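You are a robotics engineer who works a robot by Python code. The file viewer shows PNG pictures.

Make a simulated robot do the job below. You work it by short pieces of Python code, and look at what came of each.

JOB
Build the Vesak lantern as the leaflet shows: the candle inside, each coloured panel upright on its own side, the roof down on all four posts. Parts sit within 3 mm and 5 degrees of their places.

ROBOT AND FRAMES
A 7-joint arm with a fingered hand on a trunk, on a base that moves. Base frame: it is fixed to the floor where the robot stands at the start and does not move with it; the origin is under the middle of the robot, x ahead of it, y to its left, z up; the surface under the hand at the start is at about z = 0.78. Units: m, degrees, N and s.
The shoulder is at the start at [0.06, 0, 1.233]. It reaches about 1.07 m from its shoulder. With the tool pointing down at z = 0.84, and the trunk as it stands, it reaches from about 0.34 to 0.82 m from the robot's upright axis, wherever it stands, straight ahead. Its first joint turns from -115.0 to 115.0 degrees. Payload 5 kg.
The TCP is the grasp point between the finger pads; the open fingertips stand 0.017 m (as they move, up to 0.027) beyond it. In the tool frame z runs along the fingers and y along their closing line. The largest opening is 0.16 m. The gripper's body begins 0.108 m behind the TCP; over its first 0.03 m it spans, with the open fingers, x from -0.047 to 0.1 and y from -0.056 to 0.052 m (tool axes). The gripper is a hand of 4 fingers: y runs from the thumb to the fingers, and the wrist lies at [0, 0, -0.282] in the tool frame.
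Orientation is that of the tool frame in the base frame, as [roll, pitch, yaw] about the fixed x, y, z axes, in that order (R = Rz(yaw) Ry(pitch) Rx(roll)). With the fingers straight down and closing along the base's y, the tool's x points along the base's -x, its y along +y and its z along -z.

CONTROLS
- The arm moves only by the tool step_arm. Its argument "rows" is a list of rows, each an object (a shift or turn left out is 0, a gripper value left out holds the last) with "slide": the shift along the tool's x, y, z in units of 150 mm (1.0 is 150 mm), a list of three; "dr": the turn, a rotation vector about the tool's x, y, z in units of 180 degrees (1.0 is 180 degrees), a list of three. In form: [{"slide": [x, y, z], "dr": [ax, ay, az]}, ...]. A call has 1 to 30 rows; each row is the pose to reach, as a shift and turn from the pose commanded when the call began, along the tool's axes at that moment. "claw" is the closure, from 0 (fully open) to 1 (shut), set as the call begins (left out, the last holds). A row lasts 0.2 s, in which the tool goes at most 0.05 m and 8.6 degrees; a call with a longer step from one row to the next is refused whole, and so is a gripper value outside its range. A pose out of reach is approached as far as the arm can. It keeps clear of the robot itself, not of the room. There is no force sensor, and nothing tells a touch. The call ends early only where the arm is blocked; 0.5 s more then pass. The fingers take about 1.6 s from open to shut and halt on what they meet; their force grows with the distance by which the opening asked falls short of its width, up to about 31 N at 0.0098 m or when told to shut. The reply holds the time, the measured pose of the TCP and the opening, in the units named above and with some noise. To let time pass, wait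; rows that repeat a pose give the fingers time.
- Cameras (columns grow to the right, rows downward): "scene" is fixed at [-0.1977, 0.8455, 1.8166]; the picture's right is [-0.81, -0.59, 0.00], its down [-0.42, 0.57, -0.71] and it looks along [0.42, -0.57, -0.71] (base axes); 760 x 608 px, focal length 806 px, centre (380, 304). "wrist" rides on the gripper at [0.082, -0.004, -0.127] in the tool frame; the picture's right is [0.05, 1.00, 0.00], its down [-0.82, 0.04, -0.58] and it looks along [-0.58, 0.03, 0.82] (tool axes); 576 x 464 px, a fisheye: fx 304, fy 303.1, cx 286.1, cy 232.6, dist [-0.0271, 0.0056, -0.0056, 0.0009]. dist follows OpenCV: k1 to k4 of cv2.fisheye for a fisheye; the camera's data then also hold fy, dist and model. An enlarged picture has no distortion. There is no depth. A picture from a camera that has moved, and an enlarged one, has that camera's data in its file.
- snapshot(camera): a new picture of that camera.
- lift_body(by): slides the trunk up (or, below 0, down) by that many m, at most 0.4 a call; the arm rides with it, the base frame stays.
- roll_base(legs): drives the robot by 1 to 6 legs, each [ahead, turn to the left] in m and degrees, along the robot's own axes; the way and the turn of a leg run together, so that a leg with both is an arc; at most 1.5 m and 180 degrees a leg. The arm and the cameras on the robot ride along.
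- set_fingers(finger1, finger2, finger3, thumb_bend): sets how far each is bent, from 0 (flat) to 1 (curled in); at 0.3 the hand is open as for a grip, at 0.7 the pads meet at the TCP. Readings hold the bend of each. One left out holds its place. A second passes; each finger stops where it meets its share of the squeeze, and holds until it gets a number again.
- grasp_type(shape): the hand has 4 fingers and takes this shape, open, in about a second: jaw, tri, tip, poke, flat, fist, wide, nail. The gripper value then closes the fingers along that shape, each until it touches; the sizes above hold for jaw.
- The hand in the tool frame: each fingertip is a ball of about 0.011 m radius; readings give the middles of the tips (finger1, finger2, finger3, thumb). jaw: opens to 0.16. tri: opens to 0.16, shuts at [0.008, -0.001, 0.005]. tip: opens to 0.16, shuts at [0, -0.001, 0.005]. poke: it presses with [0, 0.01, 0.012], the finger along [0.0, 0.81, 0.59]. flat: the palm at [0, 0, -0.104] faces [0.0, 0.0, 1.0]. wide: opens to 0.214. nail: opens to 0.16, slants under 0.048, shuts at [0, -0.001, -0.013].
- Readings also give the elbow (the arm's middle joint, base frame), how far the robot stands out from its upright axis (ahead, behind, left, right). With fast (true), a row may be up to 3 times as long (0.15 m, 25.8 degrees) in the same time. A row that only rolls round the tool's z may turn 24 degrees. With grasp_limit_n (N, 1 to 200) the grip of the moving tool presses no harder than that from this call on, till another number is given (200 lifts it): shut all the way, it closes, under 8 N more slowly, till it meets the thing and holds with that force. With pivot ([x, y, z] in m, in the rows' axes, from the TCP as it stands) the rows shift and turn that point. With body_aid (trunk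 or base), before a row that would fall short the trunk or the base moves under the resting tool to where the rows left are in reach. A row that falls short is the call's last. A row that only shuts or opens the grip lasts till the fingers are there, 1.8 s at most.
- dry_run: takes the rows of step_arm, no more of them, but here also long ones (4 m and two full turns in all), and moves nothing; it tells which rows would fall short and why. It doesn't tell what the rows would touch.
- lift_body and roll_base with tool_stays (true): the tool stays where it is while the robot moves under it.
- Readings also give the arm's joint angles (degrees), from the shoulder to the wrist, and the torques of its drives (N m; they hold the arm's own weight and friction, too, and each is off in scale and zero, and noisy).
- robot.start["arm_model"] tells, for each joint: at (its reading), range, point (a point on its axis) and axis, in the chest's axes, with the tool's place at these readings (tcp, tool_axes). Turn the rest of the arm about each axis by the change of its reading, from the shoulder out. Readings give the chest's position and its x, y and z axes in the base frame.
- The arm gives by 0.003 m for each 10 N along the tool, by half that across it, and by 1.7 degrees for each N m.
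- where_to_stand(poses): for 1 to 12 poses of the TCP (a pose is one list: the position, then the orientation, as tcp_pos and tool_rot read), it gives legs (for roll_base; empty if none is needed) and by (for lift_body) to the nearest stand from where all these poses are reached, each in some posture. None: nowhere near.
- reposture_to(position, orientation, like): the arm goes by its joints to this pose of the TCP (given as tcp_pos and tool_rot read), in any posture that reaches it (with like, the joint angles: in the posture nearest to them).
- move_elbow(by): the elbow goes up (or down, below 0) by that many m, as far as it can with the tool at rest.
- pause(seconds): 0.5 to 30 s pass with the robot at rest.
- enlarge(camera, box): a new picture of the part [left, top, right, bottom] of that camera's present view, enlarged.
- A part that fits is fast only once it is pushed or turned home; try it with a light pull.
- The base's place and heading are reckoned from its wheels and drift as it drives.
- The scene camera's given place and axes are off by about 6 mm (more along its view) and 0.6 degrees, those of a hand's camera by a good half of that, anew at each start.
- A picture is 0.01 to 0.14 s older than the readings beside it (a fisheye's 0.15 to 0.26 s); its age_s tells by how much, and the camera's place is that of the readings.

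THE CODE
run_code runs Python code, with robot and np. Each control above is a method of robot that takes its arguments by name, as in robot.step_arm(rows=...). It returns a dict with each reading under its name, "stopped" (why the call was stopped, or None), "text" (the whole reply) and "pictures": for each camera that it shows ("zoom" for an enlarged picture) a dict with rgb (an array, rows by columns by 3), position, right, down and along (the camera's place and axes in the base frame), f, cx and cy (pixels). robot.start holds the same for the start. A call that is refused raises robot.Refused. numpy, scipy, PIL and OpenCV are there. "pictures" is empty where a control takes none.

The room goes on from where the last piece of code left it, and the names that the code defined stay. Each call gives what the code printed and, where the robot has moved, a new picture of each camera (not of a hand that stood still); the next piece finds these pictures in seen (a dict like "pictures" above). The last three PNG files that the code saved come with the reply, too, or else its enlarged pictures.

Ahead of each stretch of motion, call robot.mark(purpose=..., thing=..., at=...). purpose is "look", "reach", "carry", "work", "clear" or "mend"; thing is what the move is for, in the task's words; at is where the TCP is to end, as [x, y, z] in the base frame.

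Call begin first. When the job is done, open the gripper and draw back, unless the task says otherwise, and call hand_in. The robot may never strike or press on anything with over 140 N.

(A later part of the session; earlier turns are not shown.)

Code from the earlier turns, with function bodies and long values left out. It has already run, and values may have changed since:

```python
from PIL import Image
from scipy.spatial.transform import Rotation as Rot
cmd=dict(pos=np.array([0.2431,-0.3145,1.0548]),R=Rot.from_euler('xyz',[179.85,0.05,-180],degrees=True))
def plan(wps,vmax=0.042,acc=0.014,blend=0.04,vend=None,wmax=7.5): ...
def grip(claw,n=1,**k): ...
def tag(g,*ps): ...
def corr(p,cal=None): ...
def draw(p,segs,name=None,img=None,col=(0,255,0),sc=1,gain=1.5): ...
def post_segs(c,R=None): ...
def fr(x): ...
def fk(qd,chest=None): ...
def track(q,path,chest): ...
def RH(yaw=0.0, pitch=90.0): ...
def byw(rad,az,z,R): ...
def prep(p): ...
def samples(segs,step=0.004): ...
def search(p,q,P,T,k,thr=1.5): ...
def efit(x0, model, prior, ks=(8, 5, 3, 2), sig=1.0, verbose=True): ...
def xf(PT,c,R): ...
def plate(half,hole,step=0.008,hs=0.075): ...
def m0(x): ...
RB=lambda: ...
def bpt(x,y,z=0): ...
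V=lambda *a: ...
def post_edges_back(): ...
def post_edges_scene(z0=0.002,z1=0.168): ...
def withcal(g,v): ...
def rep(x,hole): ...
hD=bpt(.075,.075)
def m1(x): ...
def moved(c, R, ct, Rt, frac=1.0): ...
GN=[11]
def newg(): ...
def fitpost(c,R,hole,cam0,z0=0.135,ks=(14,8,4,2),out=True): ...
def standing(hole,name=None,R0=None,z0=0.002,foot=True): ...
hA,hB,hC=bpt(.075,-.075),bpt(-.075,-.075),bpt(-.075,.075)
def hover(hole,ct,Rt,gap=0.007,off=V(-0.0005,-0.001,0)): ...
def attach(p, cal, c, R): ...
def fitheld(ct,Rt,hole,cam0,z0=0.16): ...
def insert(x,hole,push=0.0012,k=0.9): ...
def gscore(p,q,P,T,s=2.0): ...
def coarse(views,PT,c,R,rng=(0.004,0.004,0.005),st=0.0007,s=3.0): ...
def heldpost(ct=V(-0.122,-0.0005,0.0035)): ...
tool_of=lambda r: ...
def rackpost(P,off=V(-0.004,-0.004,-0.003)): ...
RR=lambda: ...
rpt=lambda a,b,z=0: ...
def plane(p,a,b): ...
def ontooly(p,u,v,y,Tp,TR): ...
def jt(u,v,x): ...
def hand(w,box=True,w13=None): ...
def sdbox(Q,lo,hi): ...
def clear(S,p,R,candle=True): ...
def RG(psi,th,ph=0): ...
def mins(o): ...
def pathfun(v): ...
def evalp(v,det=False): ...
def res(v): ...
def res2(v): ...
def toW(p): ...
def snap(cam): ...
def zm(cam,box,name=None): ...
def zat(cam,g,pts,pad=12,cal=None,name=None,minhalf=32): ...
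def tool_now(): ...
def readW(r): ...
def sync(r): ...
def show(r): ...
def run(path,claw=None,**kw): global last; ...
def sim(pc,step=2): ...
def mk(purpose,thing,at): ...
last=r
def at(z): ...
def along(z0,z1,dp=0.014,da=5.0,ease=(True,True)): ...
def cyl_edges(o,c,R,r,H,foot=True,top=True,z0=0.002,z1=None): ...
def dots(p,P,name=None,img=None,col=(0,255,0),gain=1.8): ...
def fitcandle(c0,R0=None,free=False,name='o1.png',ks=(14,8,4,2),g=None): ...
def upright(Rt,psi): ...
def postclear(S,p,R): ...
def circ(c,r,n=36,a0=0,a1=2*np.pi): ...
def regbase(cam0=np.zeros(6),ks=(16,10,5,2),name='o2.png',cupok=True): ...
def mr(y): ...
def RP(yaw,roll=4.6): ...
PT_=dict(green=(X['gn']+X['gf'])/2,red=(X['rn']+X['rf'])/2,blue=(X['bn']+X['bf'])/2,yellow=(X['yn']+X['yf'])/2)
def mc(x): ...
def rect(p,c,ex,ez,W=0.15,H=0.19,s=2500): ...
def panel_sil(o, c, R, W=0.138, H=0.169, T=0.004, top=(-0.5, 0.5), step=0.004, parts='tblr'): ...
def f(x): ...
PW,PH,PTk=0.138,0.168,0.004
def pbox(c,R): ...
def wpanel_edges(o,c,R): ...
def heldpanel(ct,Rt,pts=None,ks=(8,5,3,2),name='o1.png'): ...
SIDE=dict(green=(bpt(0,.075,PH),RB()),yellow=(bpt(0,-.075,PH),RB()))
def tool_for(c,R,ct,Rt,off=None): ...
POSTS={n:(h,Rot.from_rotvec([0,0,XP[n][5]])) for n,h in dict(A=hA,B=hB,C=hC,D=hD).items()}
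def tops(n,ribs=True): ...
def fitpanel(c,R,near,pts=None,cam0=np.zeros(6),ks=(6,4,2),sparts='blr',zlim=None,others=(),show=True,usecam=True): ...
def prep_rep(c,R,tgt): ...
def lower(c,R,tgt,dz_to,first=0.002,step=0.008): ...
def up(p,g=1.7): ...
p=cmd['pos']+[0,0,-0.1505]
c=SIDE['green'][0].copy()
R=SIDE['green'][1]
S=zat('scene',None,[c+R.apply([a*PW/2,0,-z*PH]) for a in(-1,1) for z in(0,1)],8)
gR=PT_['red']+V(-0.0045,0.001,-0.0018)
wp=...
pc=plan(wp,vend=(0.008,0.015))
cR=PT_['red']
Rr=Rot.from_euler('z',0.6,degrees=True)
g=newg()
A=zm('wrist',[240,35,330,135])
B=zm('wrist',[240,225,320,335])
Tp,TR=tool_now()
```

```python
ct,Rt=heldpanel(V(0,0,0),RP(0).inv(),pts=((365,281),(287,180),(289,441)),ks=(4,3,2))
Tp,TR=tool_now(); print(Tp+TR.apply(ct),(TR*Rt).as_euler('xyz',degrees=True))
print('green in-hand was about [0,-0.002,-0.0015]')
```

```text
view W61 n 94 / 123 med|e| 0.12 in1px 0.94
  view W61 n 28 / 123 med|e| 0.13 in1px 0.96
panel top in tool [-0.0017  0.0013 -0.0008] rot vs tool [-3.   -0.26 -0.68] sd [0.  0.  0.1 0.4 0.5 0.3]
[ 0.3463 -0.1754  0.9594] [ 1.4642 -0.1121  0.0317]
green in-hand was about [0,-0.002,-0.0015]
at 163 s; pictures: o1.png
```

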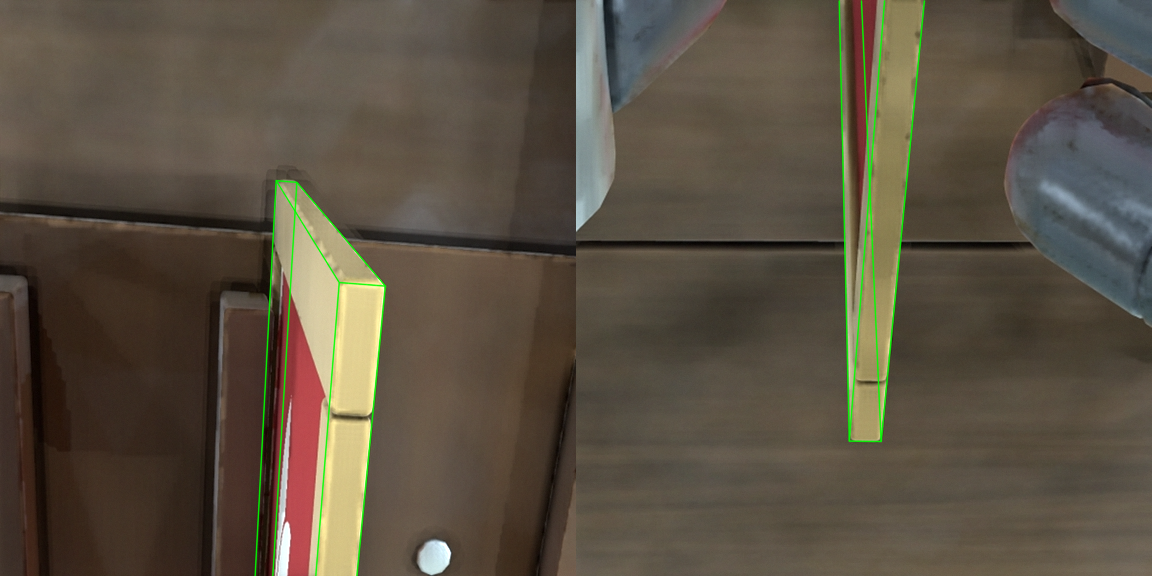

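```python
p=cmd['pos']+V(0.0017,0.0046,-0.0006)
run([(p,cmd['R']),(p,cmd['R'])],claw=1.0,grasp_limit_n=12)
if last['opening']>0.006: grip(1.0)
SIDE['red']=(bpt(.075,0,PH),RB()*Rot.from_euler('z',90,degrees=True)); SIDE['blue']=(bpt(-.075,0,PH),RB()*Rot.from_euler('z',90,degrees=True))
A=zm('wrist',[240,35,330,135]); B=zm('wrist',[240,225,320,335]); Image.fromarray(np.hstack([up(A,1.4),up(B,1.4)])).save('o1.png')
print(last['text'])
```

```text
t 164.0 tcpW [ 0.3453 -0.1717  0.9578] -cmd mm [0.2 0.3 1.9] deg [-0.2   0.2   0.05] w 0.0087 q [59.0, 25.6, 31.9, 132.8, -28.6, 33.6, -111.6]
Traceback (most recent call last):
  File "code112", line 4, in <module>
    if last['opening']>0.006: grip(1.0)
       ~~~~^^^^^^^^^^^
KeyError: 'opening'
at 164 s; pictures: scene, wrist
```

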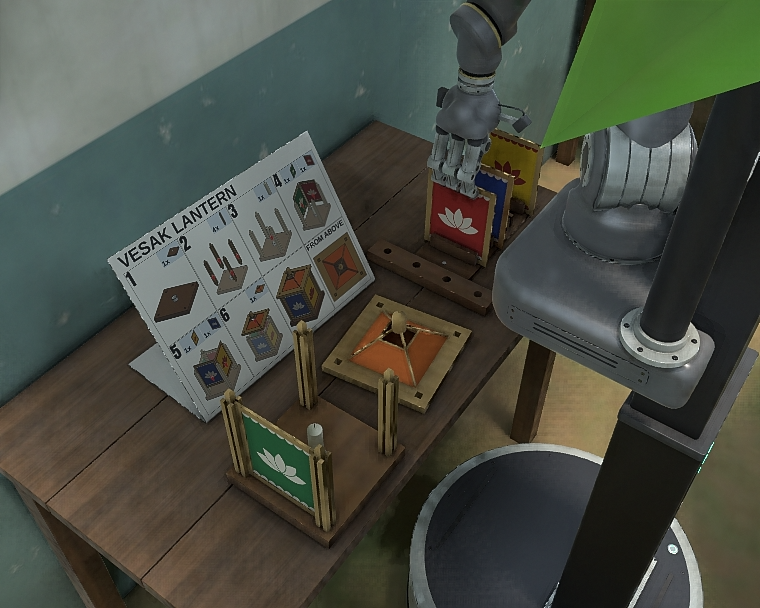

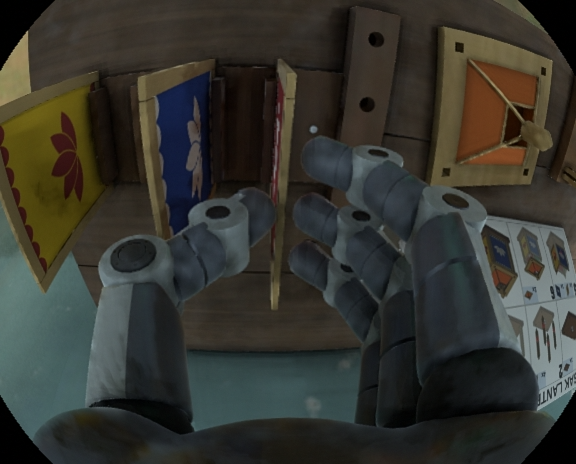

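```python
print([k for k in last.keys()])
grip(1.0)
SIDE['red']=(bpt(.075,0,PH),RB()*Rot.from_euler('z',90,degrees=True)); SIDE['blue']=(bpt(-.075,0,PH),RB()*Rot.from_euler('z',90,degrees=True))
A=zm('wrist',[240,35,330,135]); B=zm('wrist',[240,225,320,335]); Image.fromarray(np.hstack([up(A,1.4),up(B,1.4)])).save('o1.png')
print(last['text'])
```

```text
['stopped', 'text', 'time_s', 'tcp_pos', 'tool_rot', 'gripper_width', 'shape', 'bend', 'fingertips', 'joint angles', 'joint torques', 'elbow', "joints allow a turn about the tool's z of", 'trunk travel left (down, up)', 'robot x, y, heading', 'stands out', 'chest position', 'chest axes', 'pictures']
t 164.9 tcpW [ 0.3452 -0.1717  0.9578] -cmd mm [0.1 0.3 1.9] deg [-0.2   0.2   0.15] w 0.0002 q [59.0, 25.6, 32.0, 132.8, -28.6, 33.6, -111.6]
time_s: 164.9
tcp_pos: [0.3465, -0.1844, 0.9578]
tool_rot: [175.6, -0.2, -179.6]
gripper_width: 0.0002
shape: jaw
bend: [0.7, 0.7, 0.7, 0.7]
fingertips: [[0.0304, 0.0126, 0.0055], [-0.0002, 0.0099, 0.007], [-0.03, 0.0093, 0.0074], [0.0001, -0.0122, 0.0044]]
joint angles: [59.0, 25.6, 32.0, 132.8, -28.6, 33.6, -111.6]
joint torques: [-0.48, -12.59, 2.9, -8.29, -0.03, -0.01, 0.06]
elbow: [0.135, -0.1702, 1.5673]
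joints allow a turn about the tool's z of: [360.0, -80.0]
trunk travel left (down, up): [-0.841, 0.149]
robot x, y, heading: [-0.0391, -0.0067, -1.0]
stands out: [0.452, 0.302, 0.345, 0.345]
chest position: [-0.0423, -0.007, 1.2349]
chest axes: [[0.9998, -0.0198, 0.0], [0.0198, 0.9998, 0.0], [0.0, 0.0, 1.0]]
at 165 s; pictures: scene, wrist, o1.png
```

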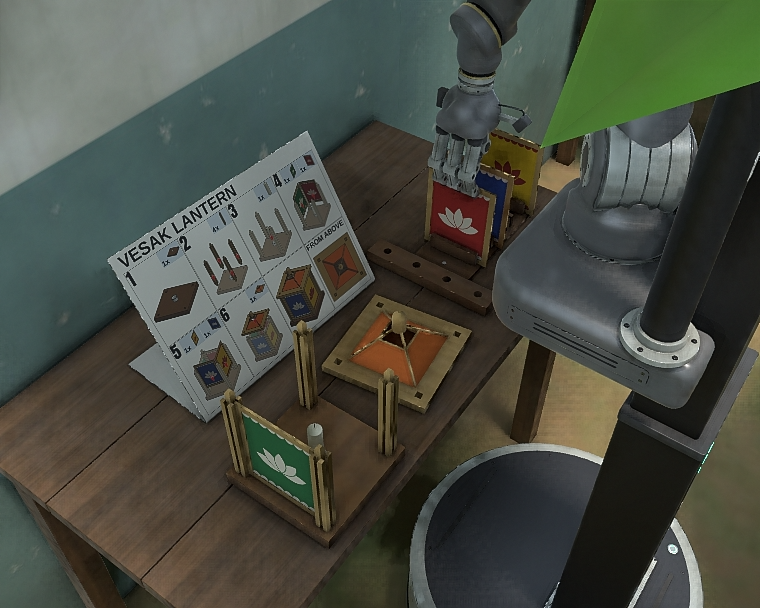

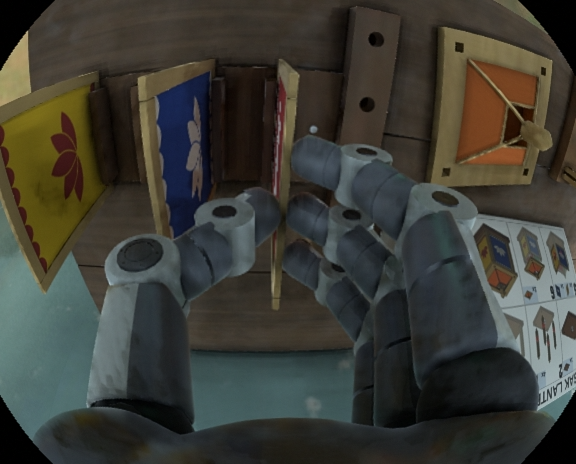

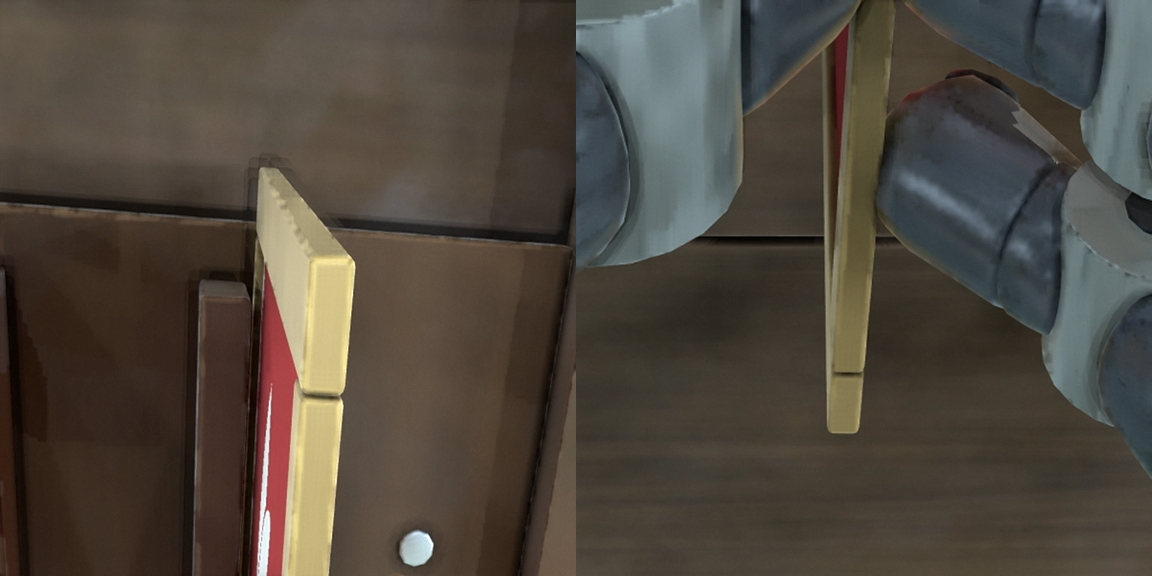

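```python
ct,Rt=heldpanel(V(0,-0.002,-0.0015),RP(0).inv(),pts=((333,258),(269,168),(267,433)),ks=(4,3,2))
Tp,TR=tool_now(); print(Tp+TR.apply(ct),(TR*Rt).as_euler('xyz',degrees=True))
ct0,Rt0=V(ct[0],-0.002,ct[2]),RP(0).inv()
ph,Rh=tool_for(SIDE['red'][0]+[0,0,0.196],SIDE['red'][1],ct0,Rt0,V(0.005,0.003,0))
print(ph,Rh.as_euler('xyz',degrees=True))
p0=cmd['pos']
wp=[(p0+[0,0,0.085],cmd['R']),(V(0.338,-0.03,1.17),RP(30)),(V(0.338,0.16,1.19),RP(70)),(V(ph[0],ph[1]-0.02,1.182),Rh),(ph,Rh)]
pc=plan(wp,vmax=0.036,acc=0.008); sim(pc,2)
```

```text
view W62 n 95 / 123 med|e| 0.14 in1px 0.91
  view W62 n 28 / 123 med|e| 0.19 in1px 0.93
panel top in tool [-0.0002 -0.0015 -0.0011] rot vs tool [-3.27 -0.2  -0.75] sd [0.  0.  0.1 0.4 0.5 0.3]
[ 0.3453 -0.174   0.9603] [ 1.1333 -0.0004  0.044 ]
[0.3374 0.3571 1.1647] [175.4      0.     -89.2324]
[ 0.345 -0.172  0.96 ] [  60.   25.   33.  133.  -28.   34. -113.] 0.0001 elbow [ 0.13 -0.16  1.57] wrist [ 0.35 -0.19  1.24]
[ 0.345 -0.172  0.993] [  64.   20.   37.  132.  -25.   40. -118.] 0.0 elbow [ 0.11 -0.14  1.58] wrist [ 0.35 -0.19  1.27]
[ 0.344 -0.156  1.052] [  69.   11.   43.  132.  -18.   50. -129.] 0.0 elbow [ 0.08 -0.08  1.61] wrist [ 0.35 -0.18  1.33]
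[ 0.342 -0.105  1.102] [  70.    0.   50.  132.  -11.   59. -145.] 0.0 elbow [ 0.05 -0.01  1.62] wrist [ 0.35 -0.13  1.38]
[ 0.339 -0.051  1.15 ] [  67.  -11.   51.  131.   -6.   70. -160.] 0.0 elbow [0.03 0.06 1.62] wrist [ 0.35 -0.07  1.43]
[0.338 0.013 1.175] [  60.  -16.   52.  129.   -4.   77. -169.] 0.0 elbow [0.   0.09 1.61] wrist [ 0.35 -0.    1.46]
[0.338 0.084 1.182] [  52.  -16.   56.  127.   -5.   79. -172.] 0.0002 elbow [-0.01  0.09  1.61] wrist [0.36 0.07 1.46]
[0.338 0.155 1.188] [  46.  -12.   63.  123.   -8.   79. -172.] 0.0001 elbow [-0.    0.07  1.61] wrist [0.36 0.15 1.47]
[0.338 0.226 1.187] [  46.    3.   81.  118.  -21.   77. -155.] 0.0001 elbow [0.06 0.01 1.62] wrist [0.36 0.22 1.47]
[0.338 0.297 1.184] [  24.   20.   76.  111.  -40.   80. -141.] 0.0 elbow [ 0.16 -0.02  1.59] wrist [0.36 0.3  1.46]
[0.337 0.344 1.175] [  11.   26.   71.  106.  -46.   82. -138.] 0.0 elbow [0.2  0.   1.57] wrist [0.36 0.34 1.46]
[0.337 0.357 1.165] [   8.   28.   69.  105.  -47.   81. -136.] 0.0 elbow [0.21 0.01 1.57] wrist [0.36 0.36 1.45]
[0.337 0.357 1.165] [   8.   28.   69.  105.  -47.   81. -136.] 0.0 elbow [0.21 0.01 1.57] wrist [0.36 0.36 1.45]
23 every row is in reach
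at 165 s; pictures: scene, wrist, o1.png
```

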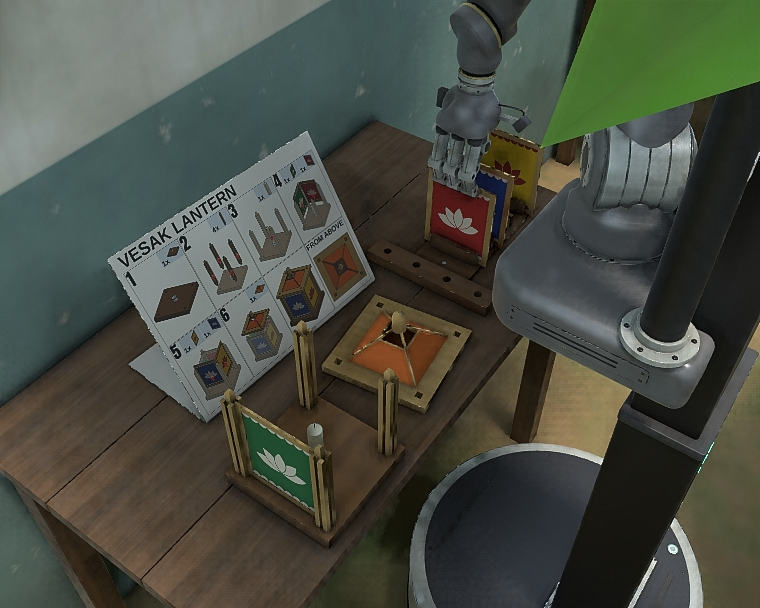

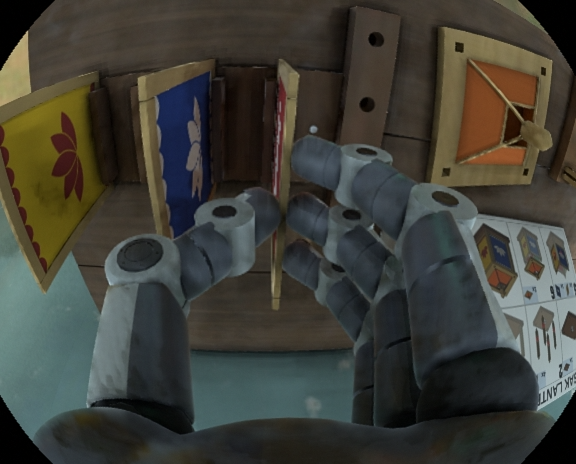

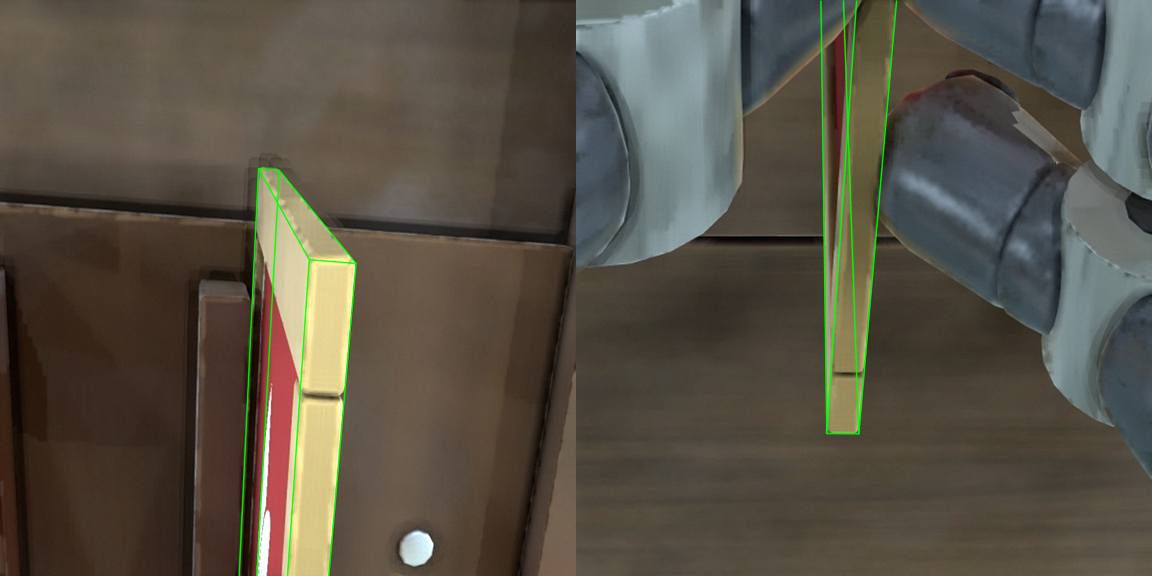

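```python
wp=[(p0+[0,0,0.075],cmd['R']),(V(0.345,-0.02,1.12),RP(8)),(V(0.342,0.15,1.185),RP(42)),(V(ph[0],ph[1]-0.02,1.182),Rh),(ph,Rh)]
pc=plan(wp,vmax=0.036,acc=0.008); ok=sim(pc,2)
def panel_pts(p,R,ct,Rt):
    c=p-V(0.005,0.003,0)+R.apply(ct); Rr=R*Rt
    return np.array([c+Rr.apply([a*PW/2,0,-PH]) for a in np.linspace(-1,1,15)])
for p,R_ in pc[8:]:
    P=panel_pts(p,R_,ct0,Rt0); d=min(np.linalg.norm(P-(h+[0,0,.188]),axis=1).min() for h in (hA,hB,hC,hD)); print(p.round(3),round(P[:,2].min(),3),round(d,3))
```

```text
[ 0.345 -0.172  0.96 ] [  60.   25.   33.  133.  -28.   34. -113.] 0.0001 elbow [ 0.13 -0.16  1.57] wrist [ 0.35 -0.19  1.24]
[ 0.345 -0.172  0.992] [  64.   21.   37.  132.  -25.   39. -118.] 0.0 elbow [ 0.11 -0.14  1.58] wrist [ 0.35 -0.19  1.27]
[ 0.345 -0.146  1.045] [  67.   11.   43.  133.  -18.   48. -125.] 0.0 elbow [ 0.08 -0.08  1.61] wrist [ 0.35 -0.17  1.33]
[ 0.345 -0.085  1.082] [  66.    2.   49.  135.  -10.   53. -130.] 0.0 elbow [ 0.06 -0.02  1.62] wrist [ 0.35 -0.11  1.36]
[ 0.345 -0.023  1.116] [  63.   -7.   53.  134.   -4.   61. -134.] 0.0 elbow [0.03 0.04 1.62] wrist [ 0.35 -0.05  1.4 ]
[0.344 0.042 1.144] [  56.  -12.   55.  132.   -2.   68. -141.] 0.0 elbow [0.01 0.07 1.61] wrist [0.35 0.02 1.42]
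[0.343 0.108 1.169] [  50.  -14.   58.  128.   -3.   74. -146.] 0.0 elbow [-0.    0.08  1.61] wrist [0.36 0.09 1.45]
[0.341 0.171 1.184] [  46.  -11.   65.  123.   -6.   76. -148.] 0.0001 elbow [0.   0.07 1.62] wrist [0.36 0.16 1.46]
[0.34  0.228 1.184] [  45.    2.   79.  118.  -19.   75. -141.] 0.0 elbow [0.06 0.01 1.62] wrist [0.36 0.22 1.46]
[0.339 0.284 1.183] [  28.   18.   77.  112.  -37.   78. -135.] 0.0001 elbow [ 0.14 -0.02  1.6 ] wrist [0.36 0.28 1.46]
[0.338 0.328 1.18 ] [  16.   25.   73.  107.  -45.   82. -139.] 0.0 elbow [ 0.19 -0.01  1.58] wrist [0.36 0.33 1.46]
[0.337 0.354 1.167] [   9.   28.   70.  105.  -47.   82. -136.] 0.0 elbow [0.21 0.01 1.57] wrist [0.36 0.35 1.45]
[0.337 0.357 1.165] [   8.   29.   70.  105.  -48.   82. -135.] 0.0 elbow [0.22 0.01 1.57] wrist [0.36 0.36 1.45]
24 every row is in reach
[ 0.345 -0.023  1.116] 0.949 0.308
[0.344 0.009 1.131] 0.964 0.27
[0.344 0.042 1.144] 0.977 0.229
[0.343 0.075 1.156] 0.989 0.189
[0.343 0.108 1.169] 1.002 0.151
[0.342 0.142 1.18 ] 1.012 0.114
[0.341 0.171 1.184] 1.017 0.083
[0.341 0.2   1.184] 1.017 0.057
[0.34  0.228 1.184] 1.017 0.038
[0.339 0.256 1.183] 1.016 0.029
[0.339 0.284 1.183] 1.016 0.026
[0.338 0.311 1.182] 1.015 0.026
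[0.338 0.328 1.18 ] 1.013 0.024
[0.337 0.345 1.175] 1.008 0.019
[0.337 0.354 1.167] 1.0 0.011
[0.337 0.357 1.165] 0.998 0.01
at 165 s; pictures: scene, wrist
```

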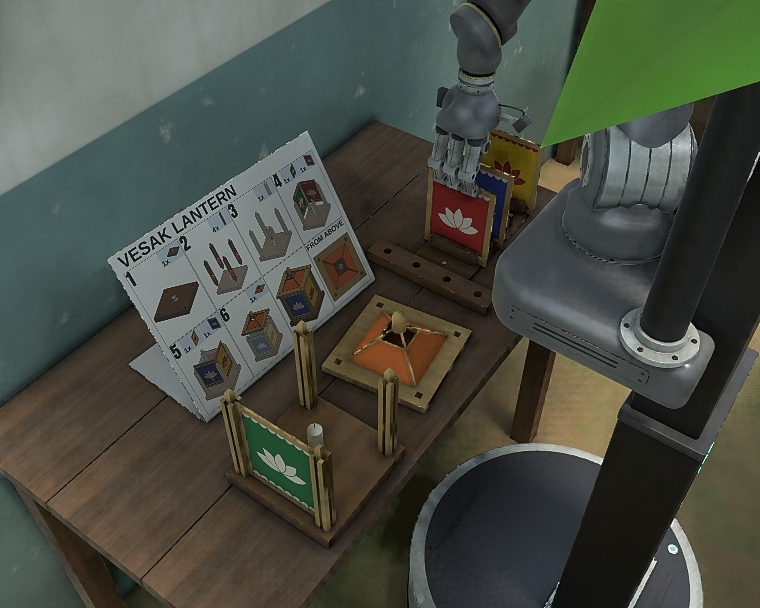

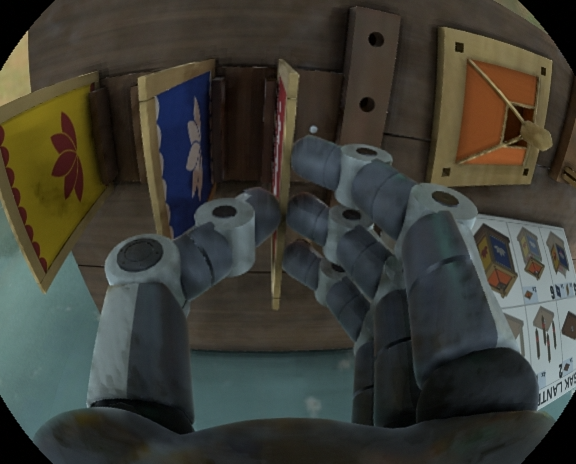

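```python
wp[0]=(p0+[0,0,0.09],cmd['R'])
pc=plan(wp,vmax=0.036,acc=0.008)
mk('carry','red panel',ph-[0,0,0.196])
run(pc)
A=zm('wrist',[240,35,330,135]); B=zm('wrist',[240,225,320,335]); Image.fromarray(np.hstack([up(A,1.4),up(B,1.4)])).save('o1.png')
Tp,TR=tool_now(); c=Tp-V(0.006,0.004,0.002)+TR.apply(ct0); R=TR*Rt0
S=zat('scene',None,[c+R.apply([a*PW/2,0,-z*PH]) for a in(-1,1) for z in(0,1)],8); draw(S,pbox(c,R),'o2.png')
```

```text
t 170.1 tcpW [0.3367 0.3576 1.1664] -cmd mm [-0.6  0.5  1.7] deg [0.2  0.   0.18] w 0.0002 q [3.9, 24.8, 62.7, 104.8, -42.1, 79.3, -138.9]
at 170 s; pictures: scene, wrist, o1.png, o2.png
```

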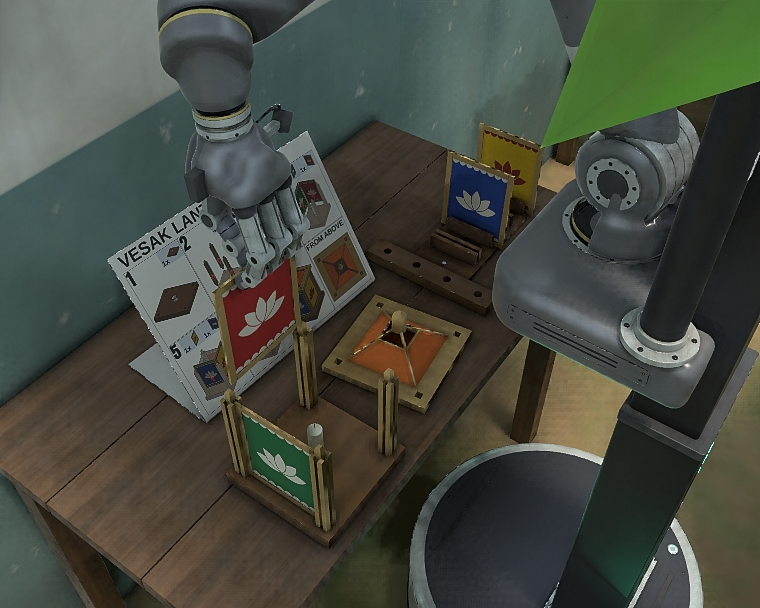

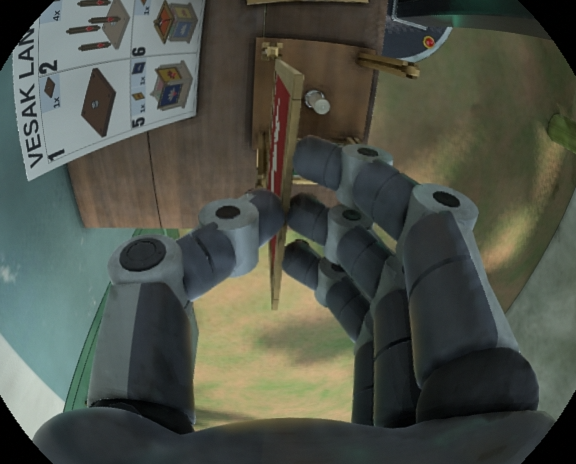

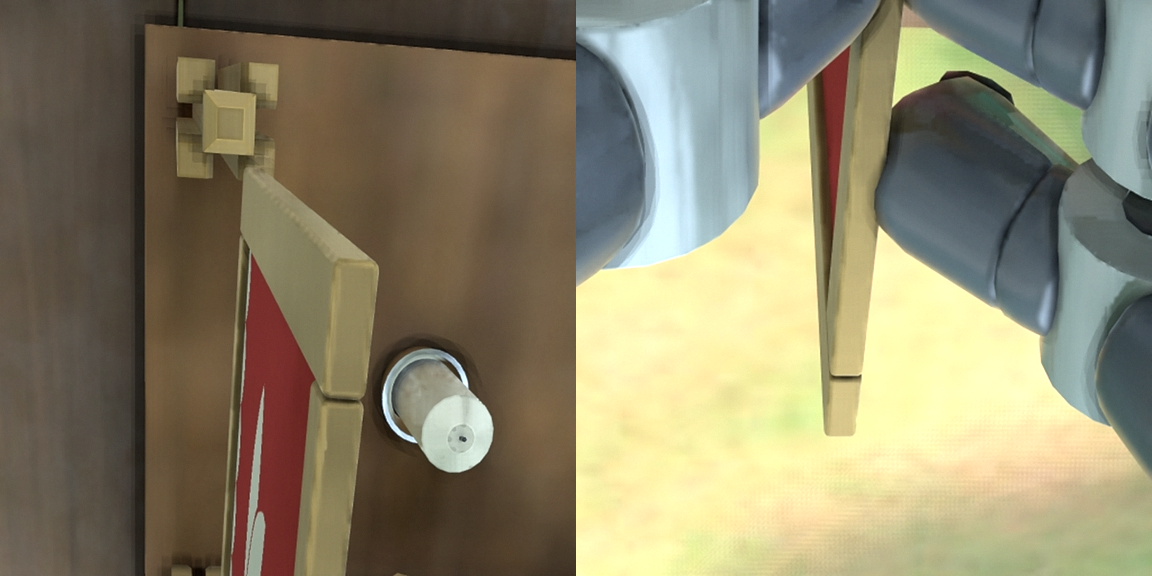

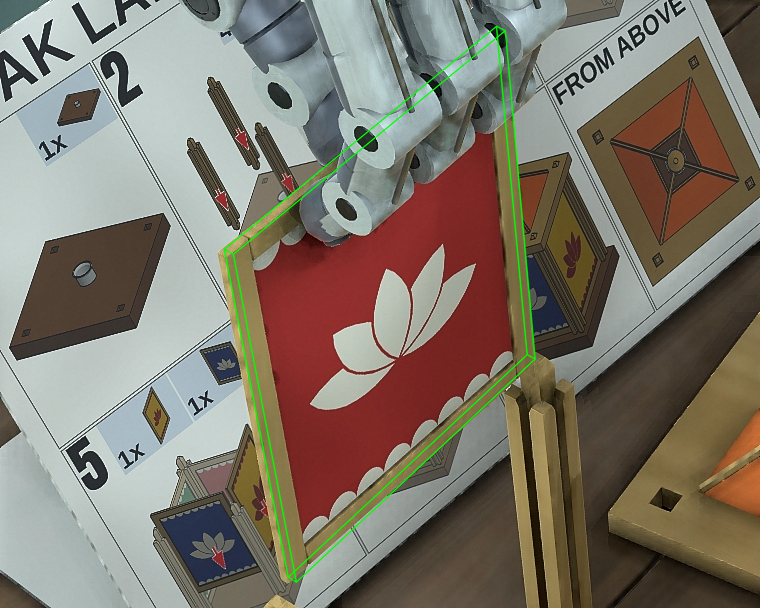

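```python
NT,NB,FT,FB=V(-PW/2,0,0),V(-PW/2,0,-PH),V(PW/2,0,0),V(PW/2,0,-PH)
cam0=V(-0.005,-0.004,-0.002,0,0.002,0.006)
c,R,cam=fitpanel(c,R,'A',pts=[('A',NT,(356,261)),('A',NB,(254,168)),('B',FT,(263,436)),('A','A',(230,124)),(S,FB,(292,581))],cam0=cam0,ks=(4,3,2))
prep_rep(c,R,SIDE['red'])
```

```text
view W63 n 88 / 123 med|e| 0.2 in1px 0.93
  view W63 n 24 / 123 med|e| 0.35 in1px 0.83
  view S n 90 / 121 med|e| 0.83 in1px 0.62
  view W63 n 48 / 48 med|e| 0.52 in1px 0.88
  view W63 n 118 / 152 med|e| 0.56 in1px 0.7
cam [-6.  -2.6 -0.7] [-0.1  -0.05  0.72]
off (along, across, up) mm: bottom near [  0.8   4.4 196.9] bottom far [  0.7   1.7 197.7] top [ -0.1   3.9 197.3] rot [-0.26 -0.31 -1.1 ]
at 170 s; pictures: o1.png, o2.png
```

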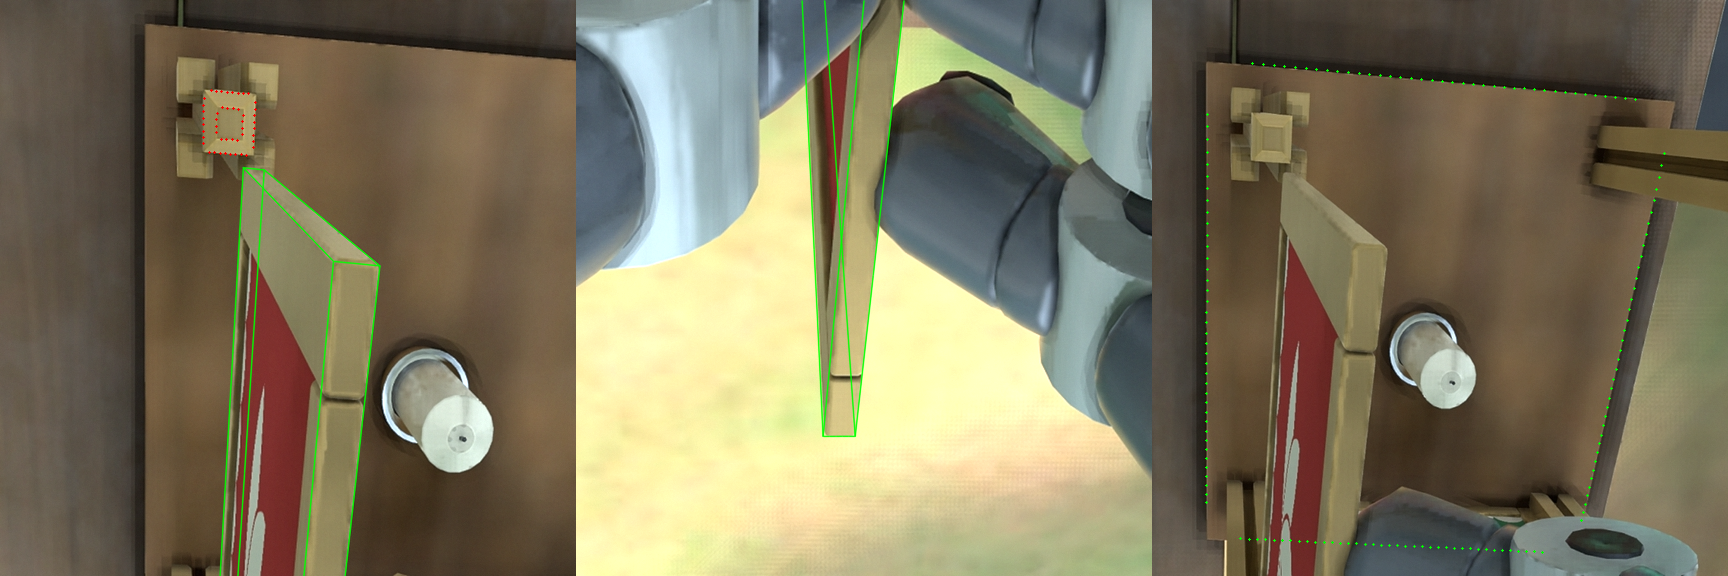

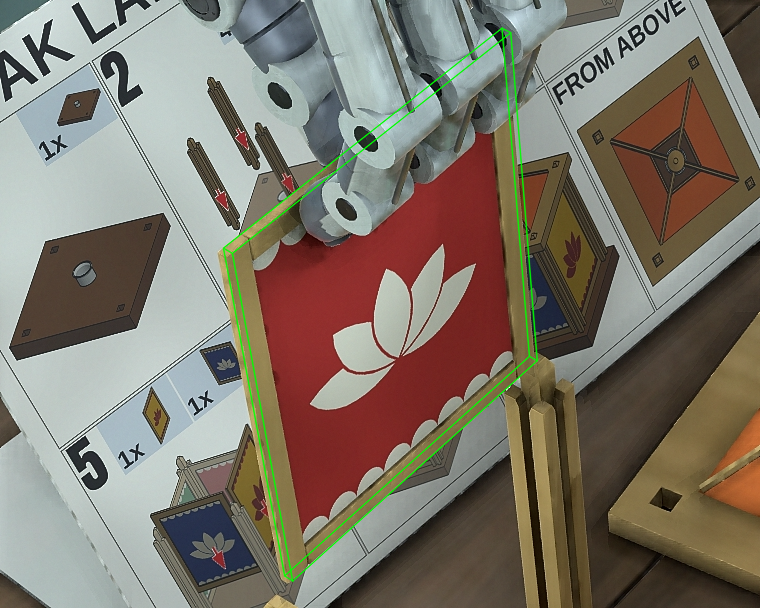

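```python
def corners(c,R,pn,pf,name='o1.png',h=0.014):
    ims=[]
    for P,n in((NB,pn),(FB,pf)):
        X=c+R.apply(P); t=POSTS[n][0]+[0,0,0.18]
        z=zat('scene',None,[X+[0,0,h],t-[0,0,h],t],4,minhalf=20)
        im=draw(z,pbox(c,R),gain=1.4); dots(z,tops(n)[0],img=im,col=(255,0,0)); ims.append(np.vstack([up(z,1.4),im]))
    hh=min(i.shape[0] for i in ims); Image.fromarray(np.hstack([i[:hh] for i in ims])).save(name)
corners(c,R,'A','D')
```

```text
at 170 s; pictures: o1.png
```

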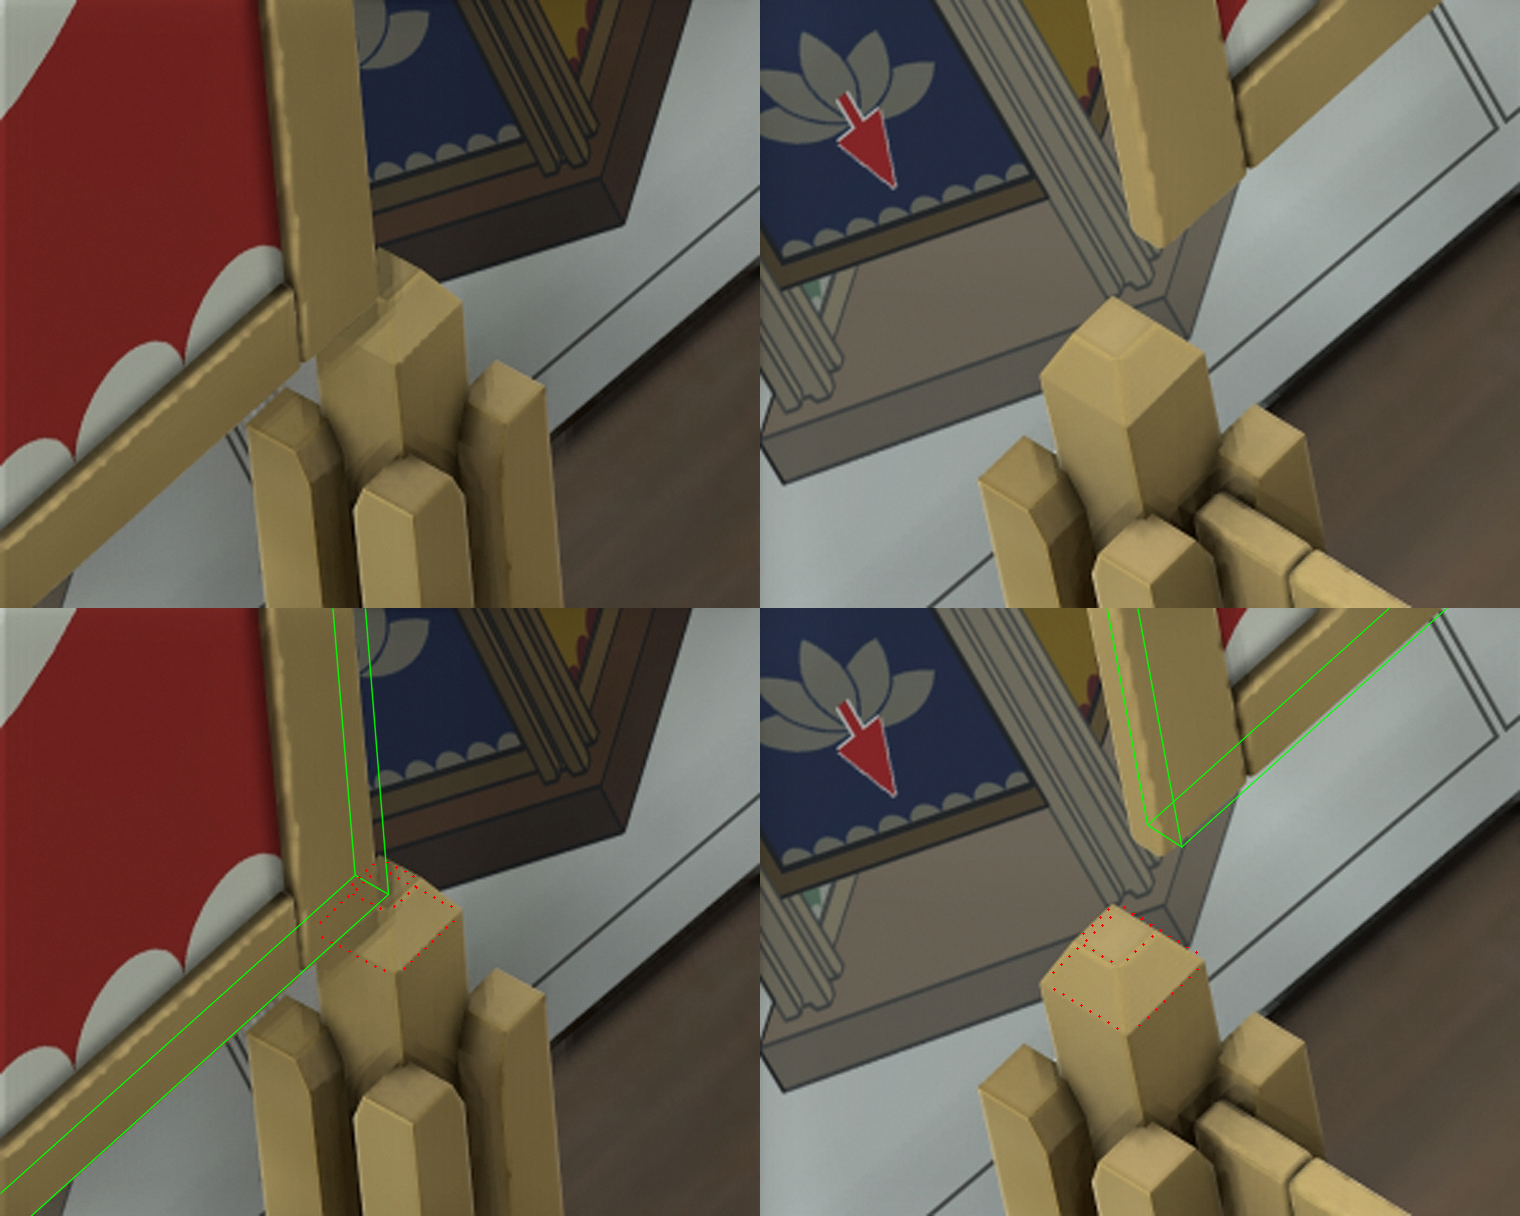

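```python
gk='W%d'%GN[0]
z=zm('wrist',[262,40,298,76]); z['g']=gk
def stretch(a):
    a=a.astype(float); lo,hi=np.percentile(a,[2,99.5]); return np.clip((a-lo)/(hi-lo)*255,0,255).astype(np.uint8)
im=stretch(z['rgb']); im2=draw(z,pbox(c,R),img=im.copy()); dots(z,tops('A')[0],img=im2,col=(255,0,0))
Image.fromarray(np.hstack([im,im2])).save('o1.png'); print(z['rgb'].shape,z['f'],corr(z)['position'],POSTS['A'][0])
```

```text
(576, 576, 3) 2148.7 [0.3456 0.2739 1.2913] [0.3356 0.2795 0.802 ]
at 170 s; pictures: o1.png
```

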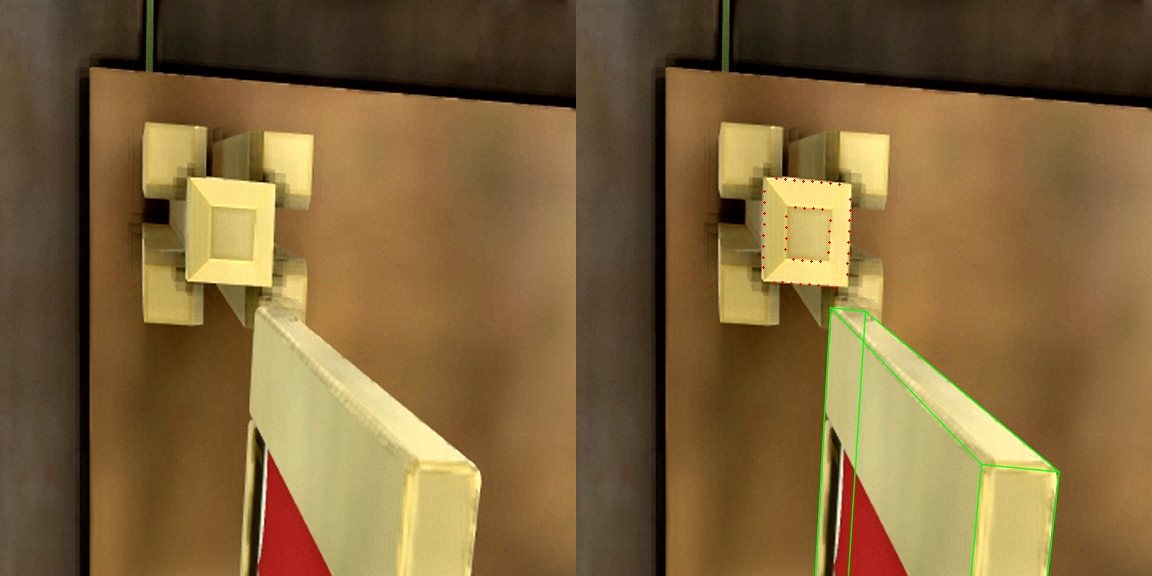

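```python
Rs=SIDE['red'][1]
c=c+Rs.apply([0.0004,-0.0006,-0.0004]); R=R*Rot.from_euler('z',-0.25,degrees=True)
prep_rep(c,R,SIDE['red'])
pc=lower(c,R,SIDE['red'],0.175,first=0.003,step=0.007); pc=[pc[0]]+pc
run(pc)
c=SIDE['red'][0]+[0,0,0.175]; R=Rs
c,R,cam=fitpanel(c,R,'A',cam0=cam*V(1,1,1,1,1,0.7),ks=(6,4,2))
prep_rep(c,R,SIDE['red']); corners(c,R,'A','D','o3.png')
```

```text
off (along, across, up) mm: bottom near [  1.2   4.1 196.5] bottom far [  1.1   0.8 197.3] top [  0.3   3.3 196.9] rot [-0.26 -0.31 -1.35]
t 171.6 tcpW [0.3399 0.3581 1.1443] -cmd mm [-0.6  1.1  1.5] deg [0.2  0.14 0.03] w 0.0002 q [2.4, 27.2, 61.3, 105.7, -43.5, 77.2, -138.1]
  view W64 n 93 / 123 med|e| 0.18 in1px 0.9
  view W64 n 27 / 123 med|e| 0.32 in1px 0.74
  view S n 115 / 121 med|e| 0.32 in1px 0.95
  view W64 n 45 / 48 med|e| 0.3 in1px 0.98
  view W64 n 111 / 152 med|e| 0.31 in1px 0.96
cam [-5.1 -1.2 -2.6] [-0.13  0.27  0.21]
off (along, across, up) mm: bottom near [  0.5   0.2 174.1] bottom far [  0.5   0.6 173.3] top [  1.5  -0.7 173.7] rot [0.37 0.33 0.18]
at 172 s; pictures: scene, wrist, o1.png, o2.png, o3.png
```

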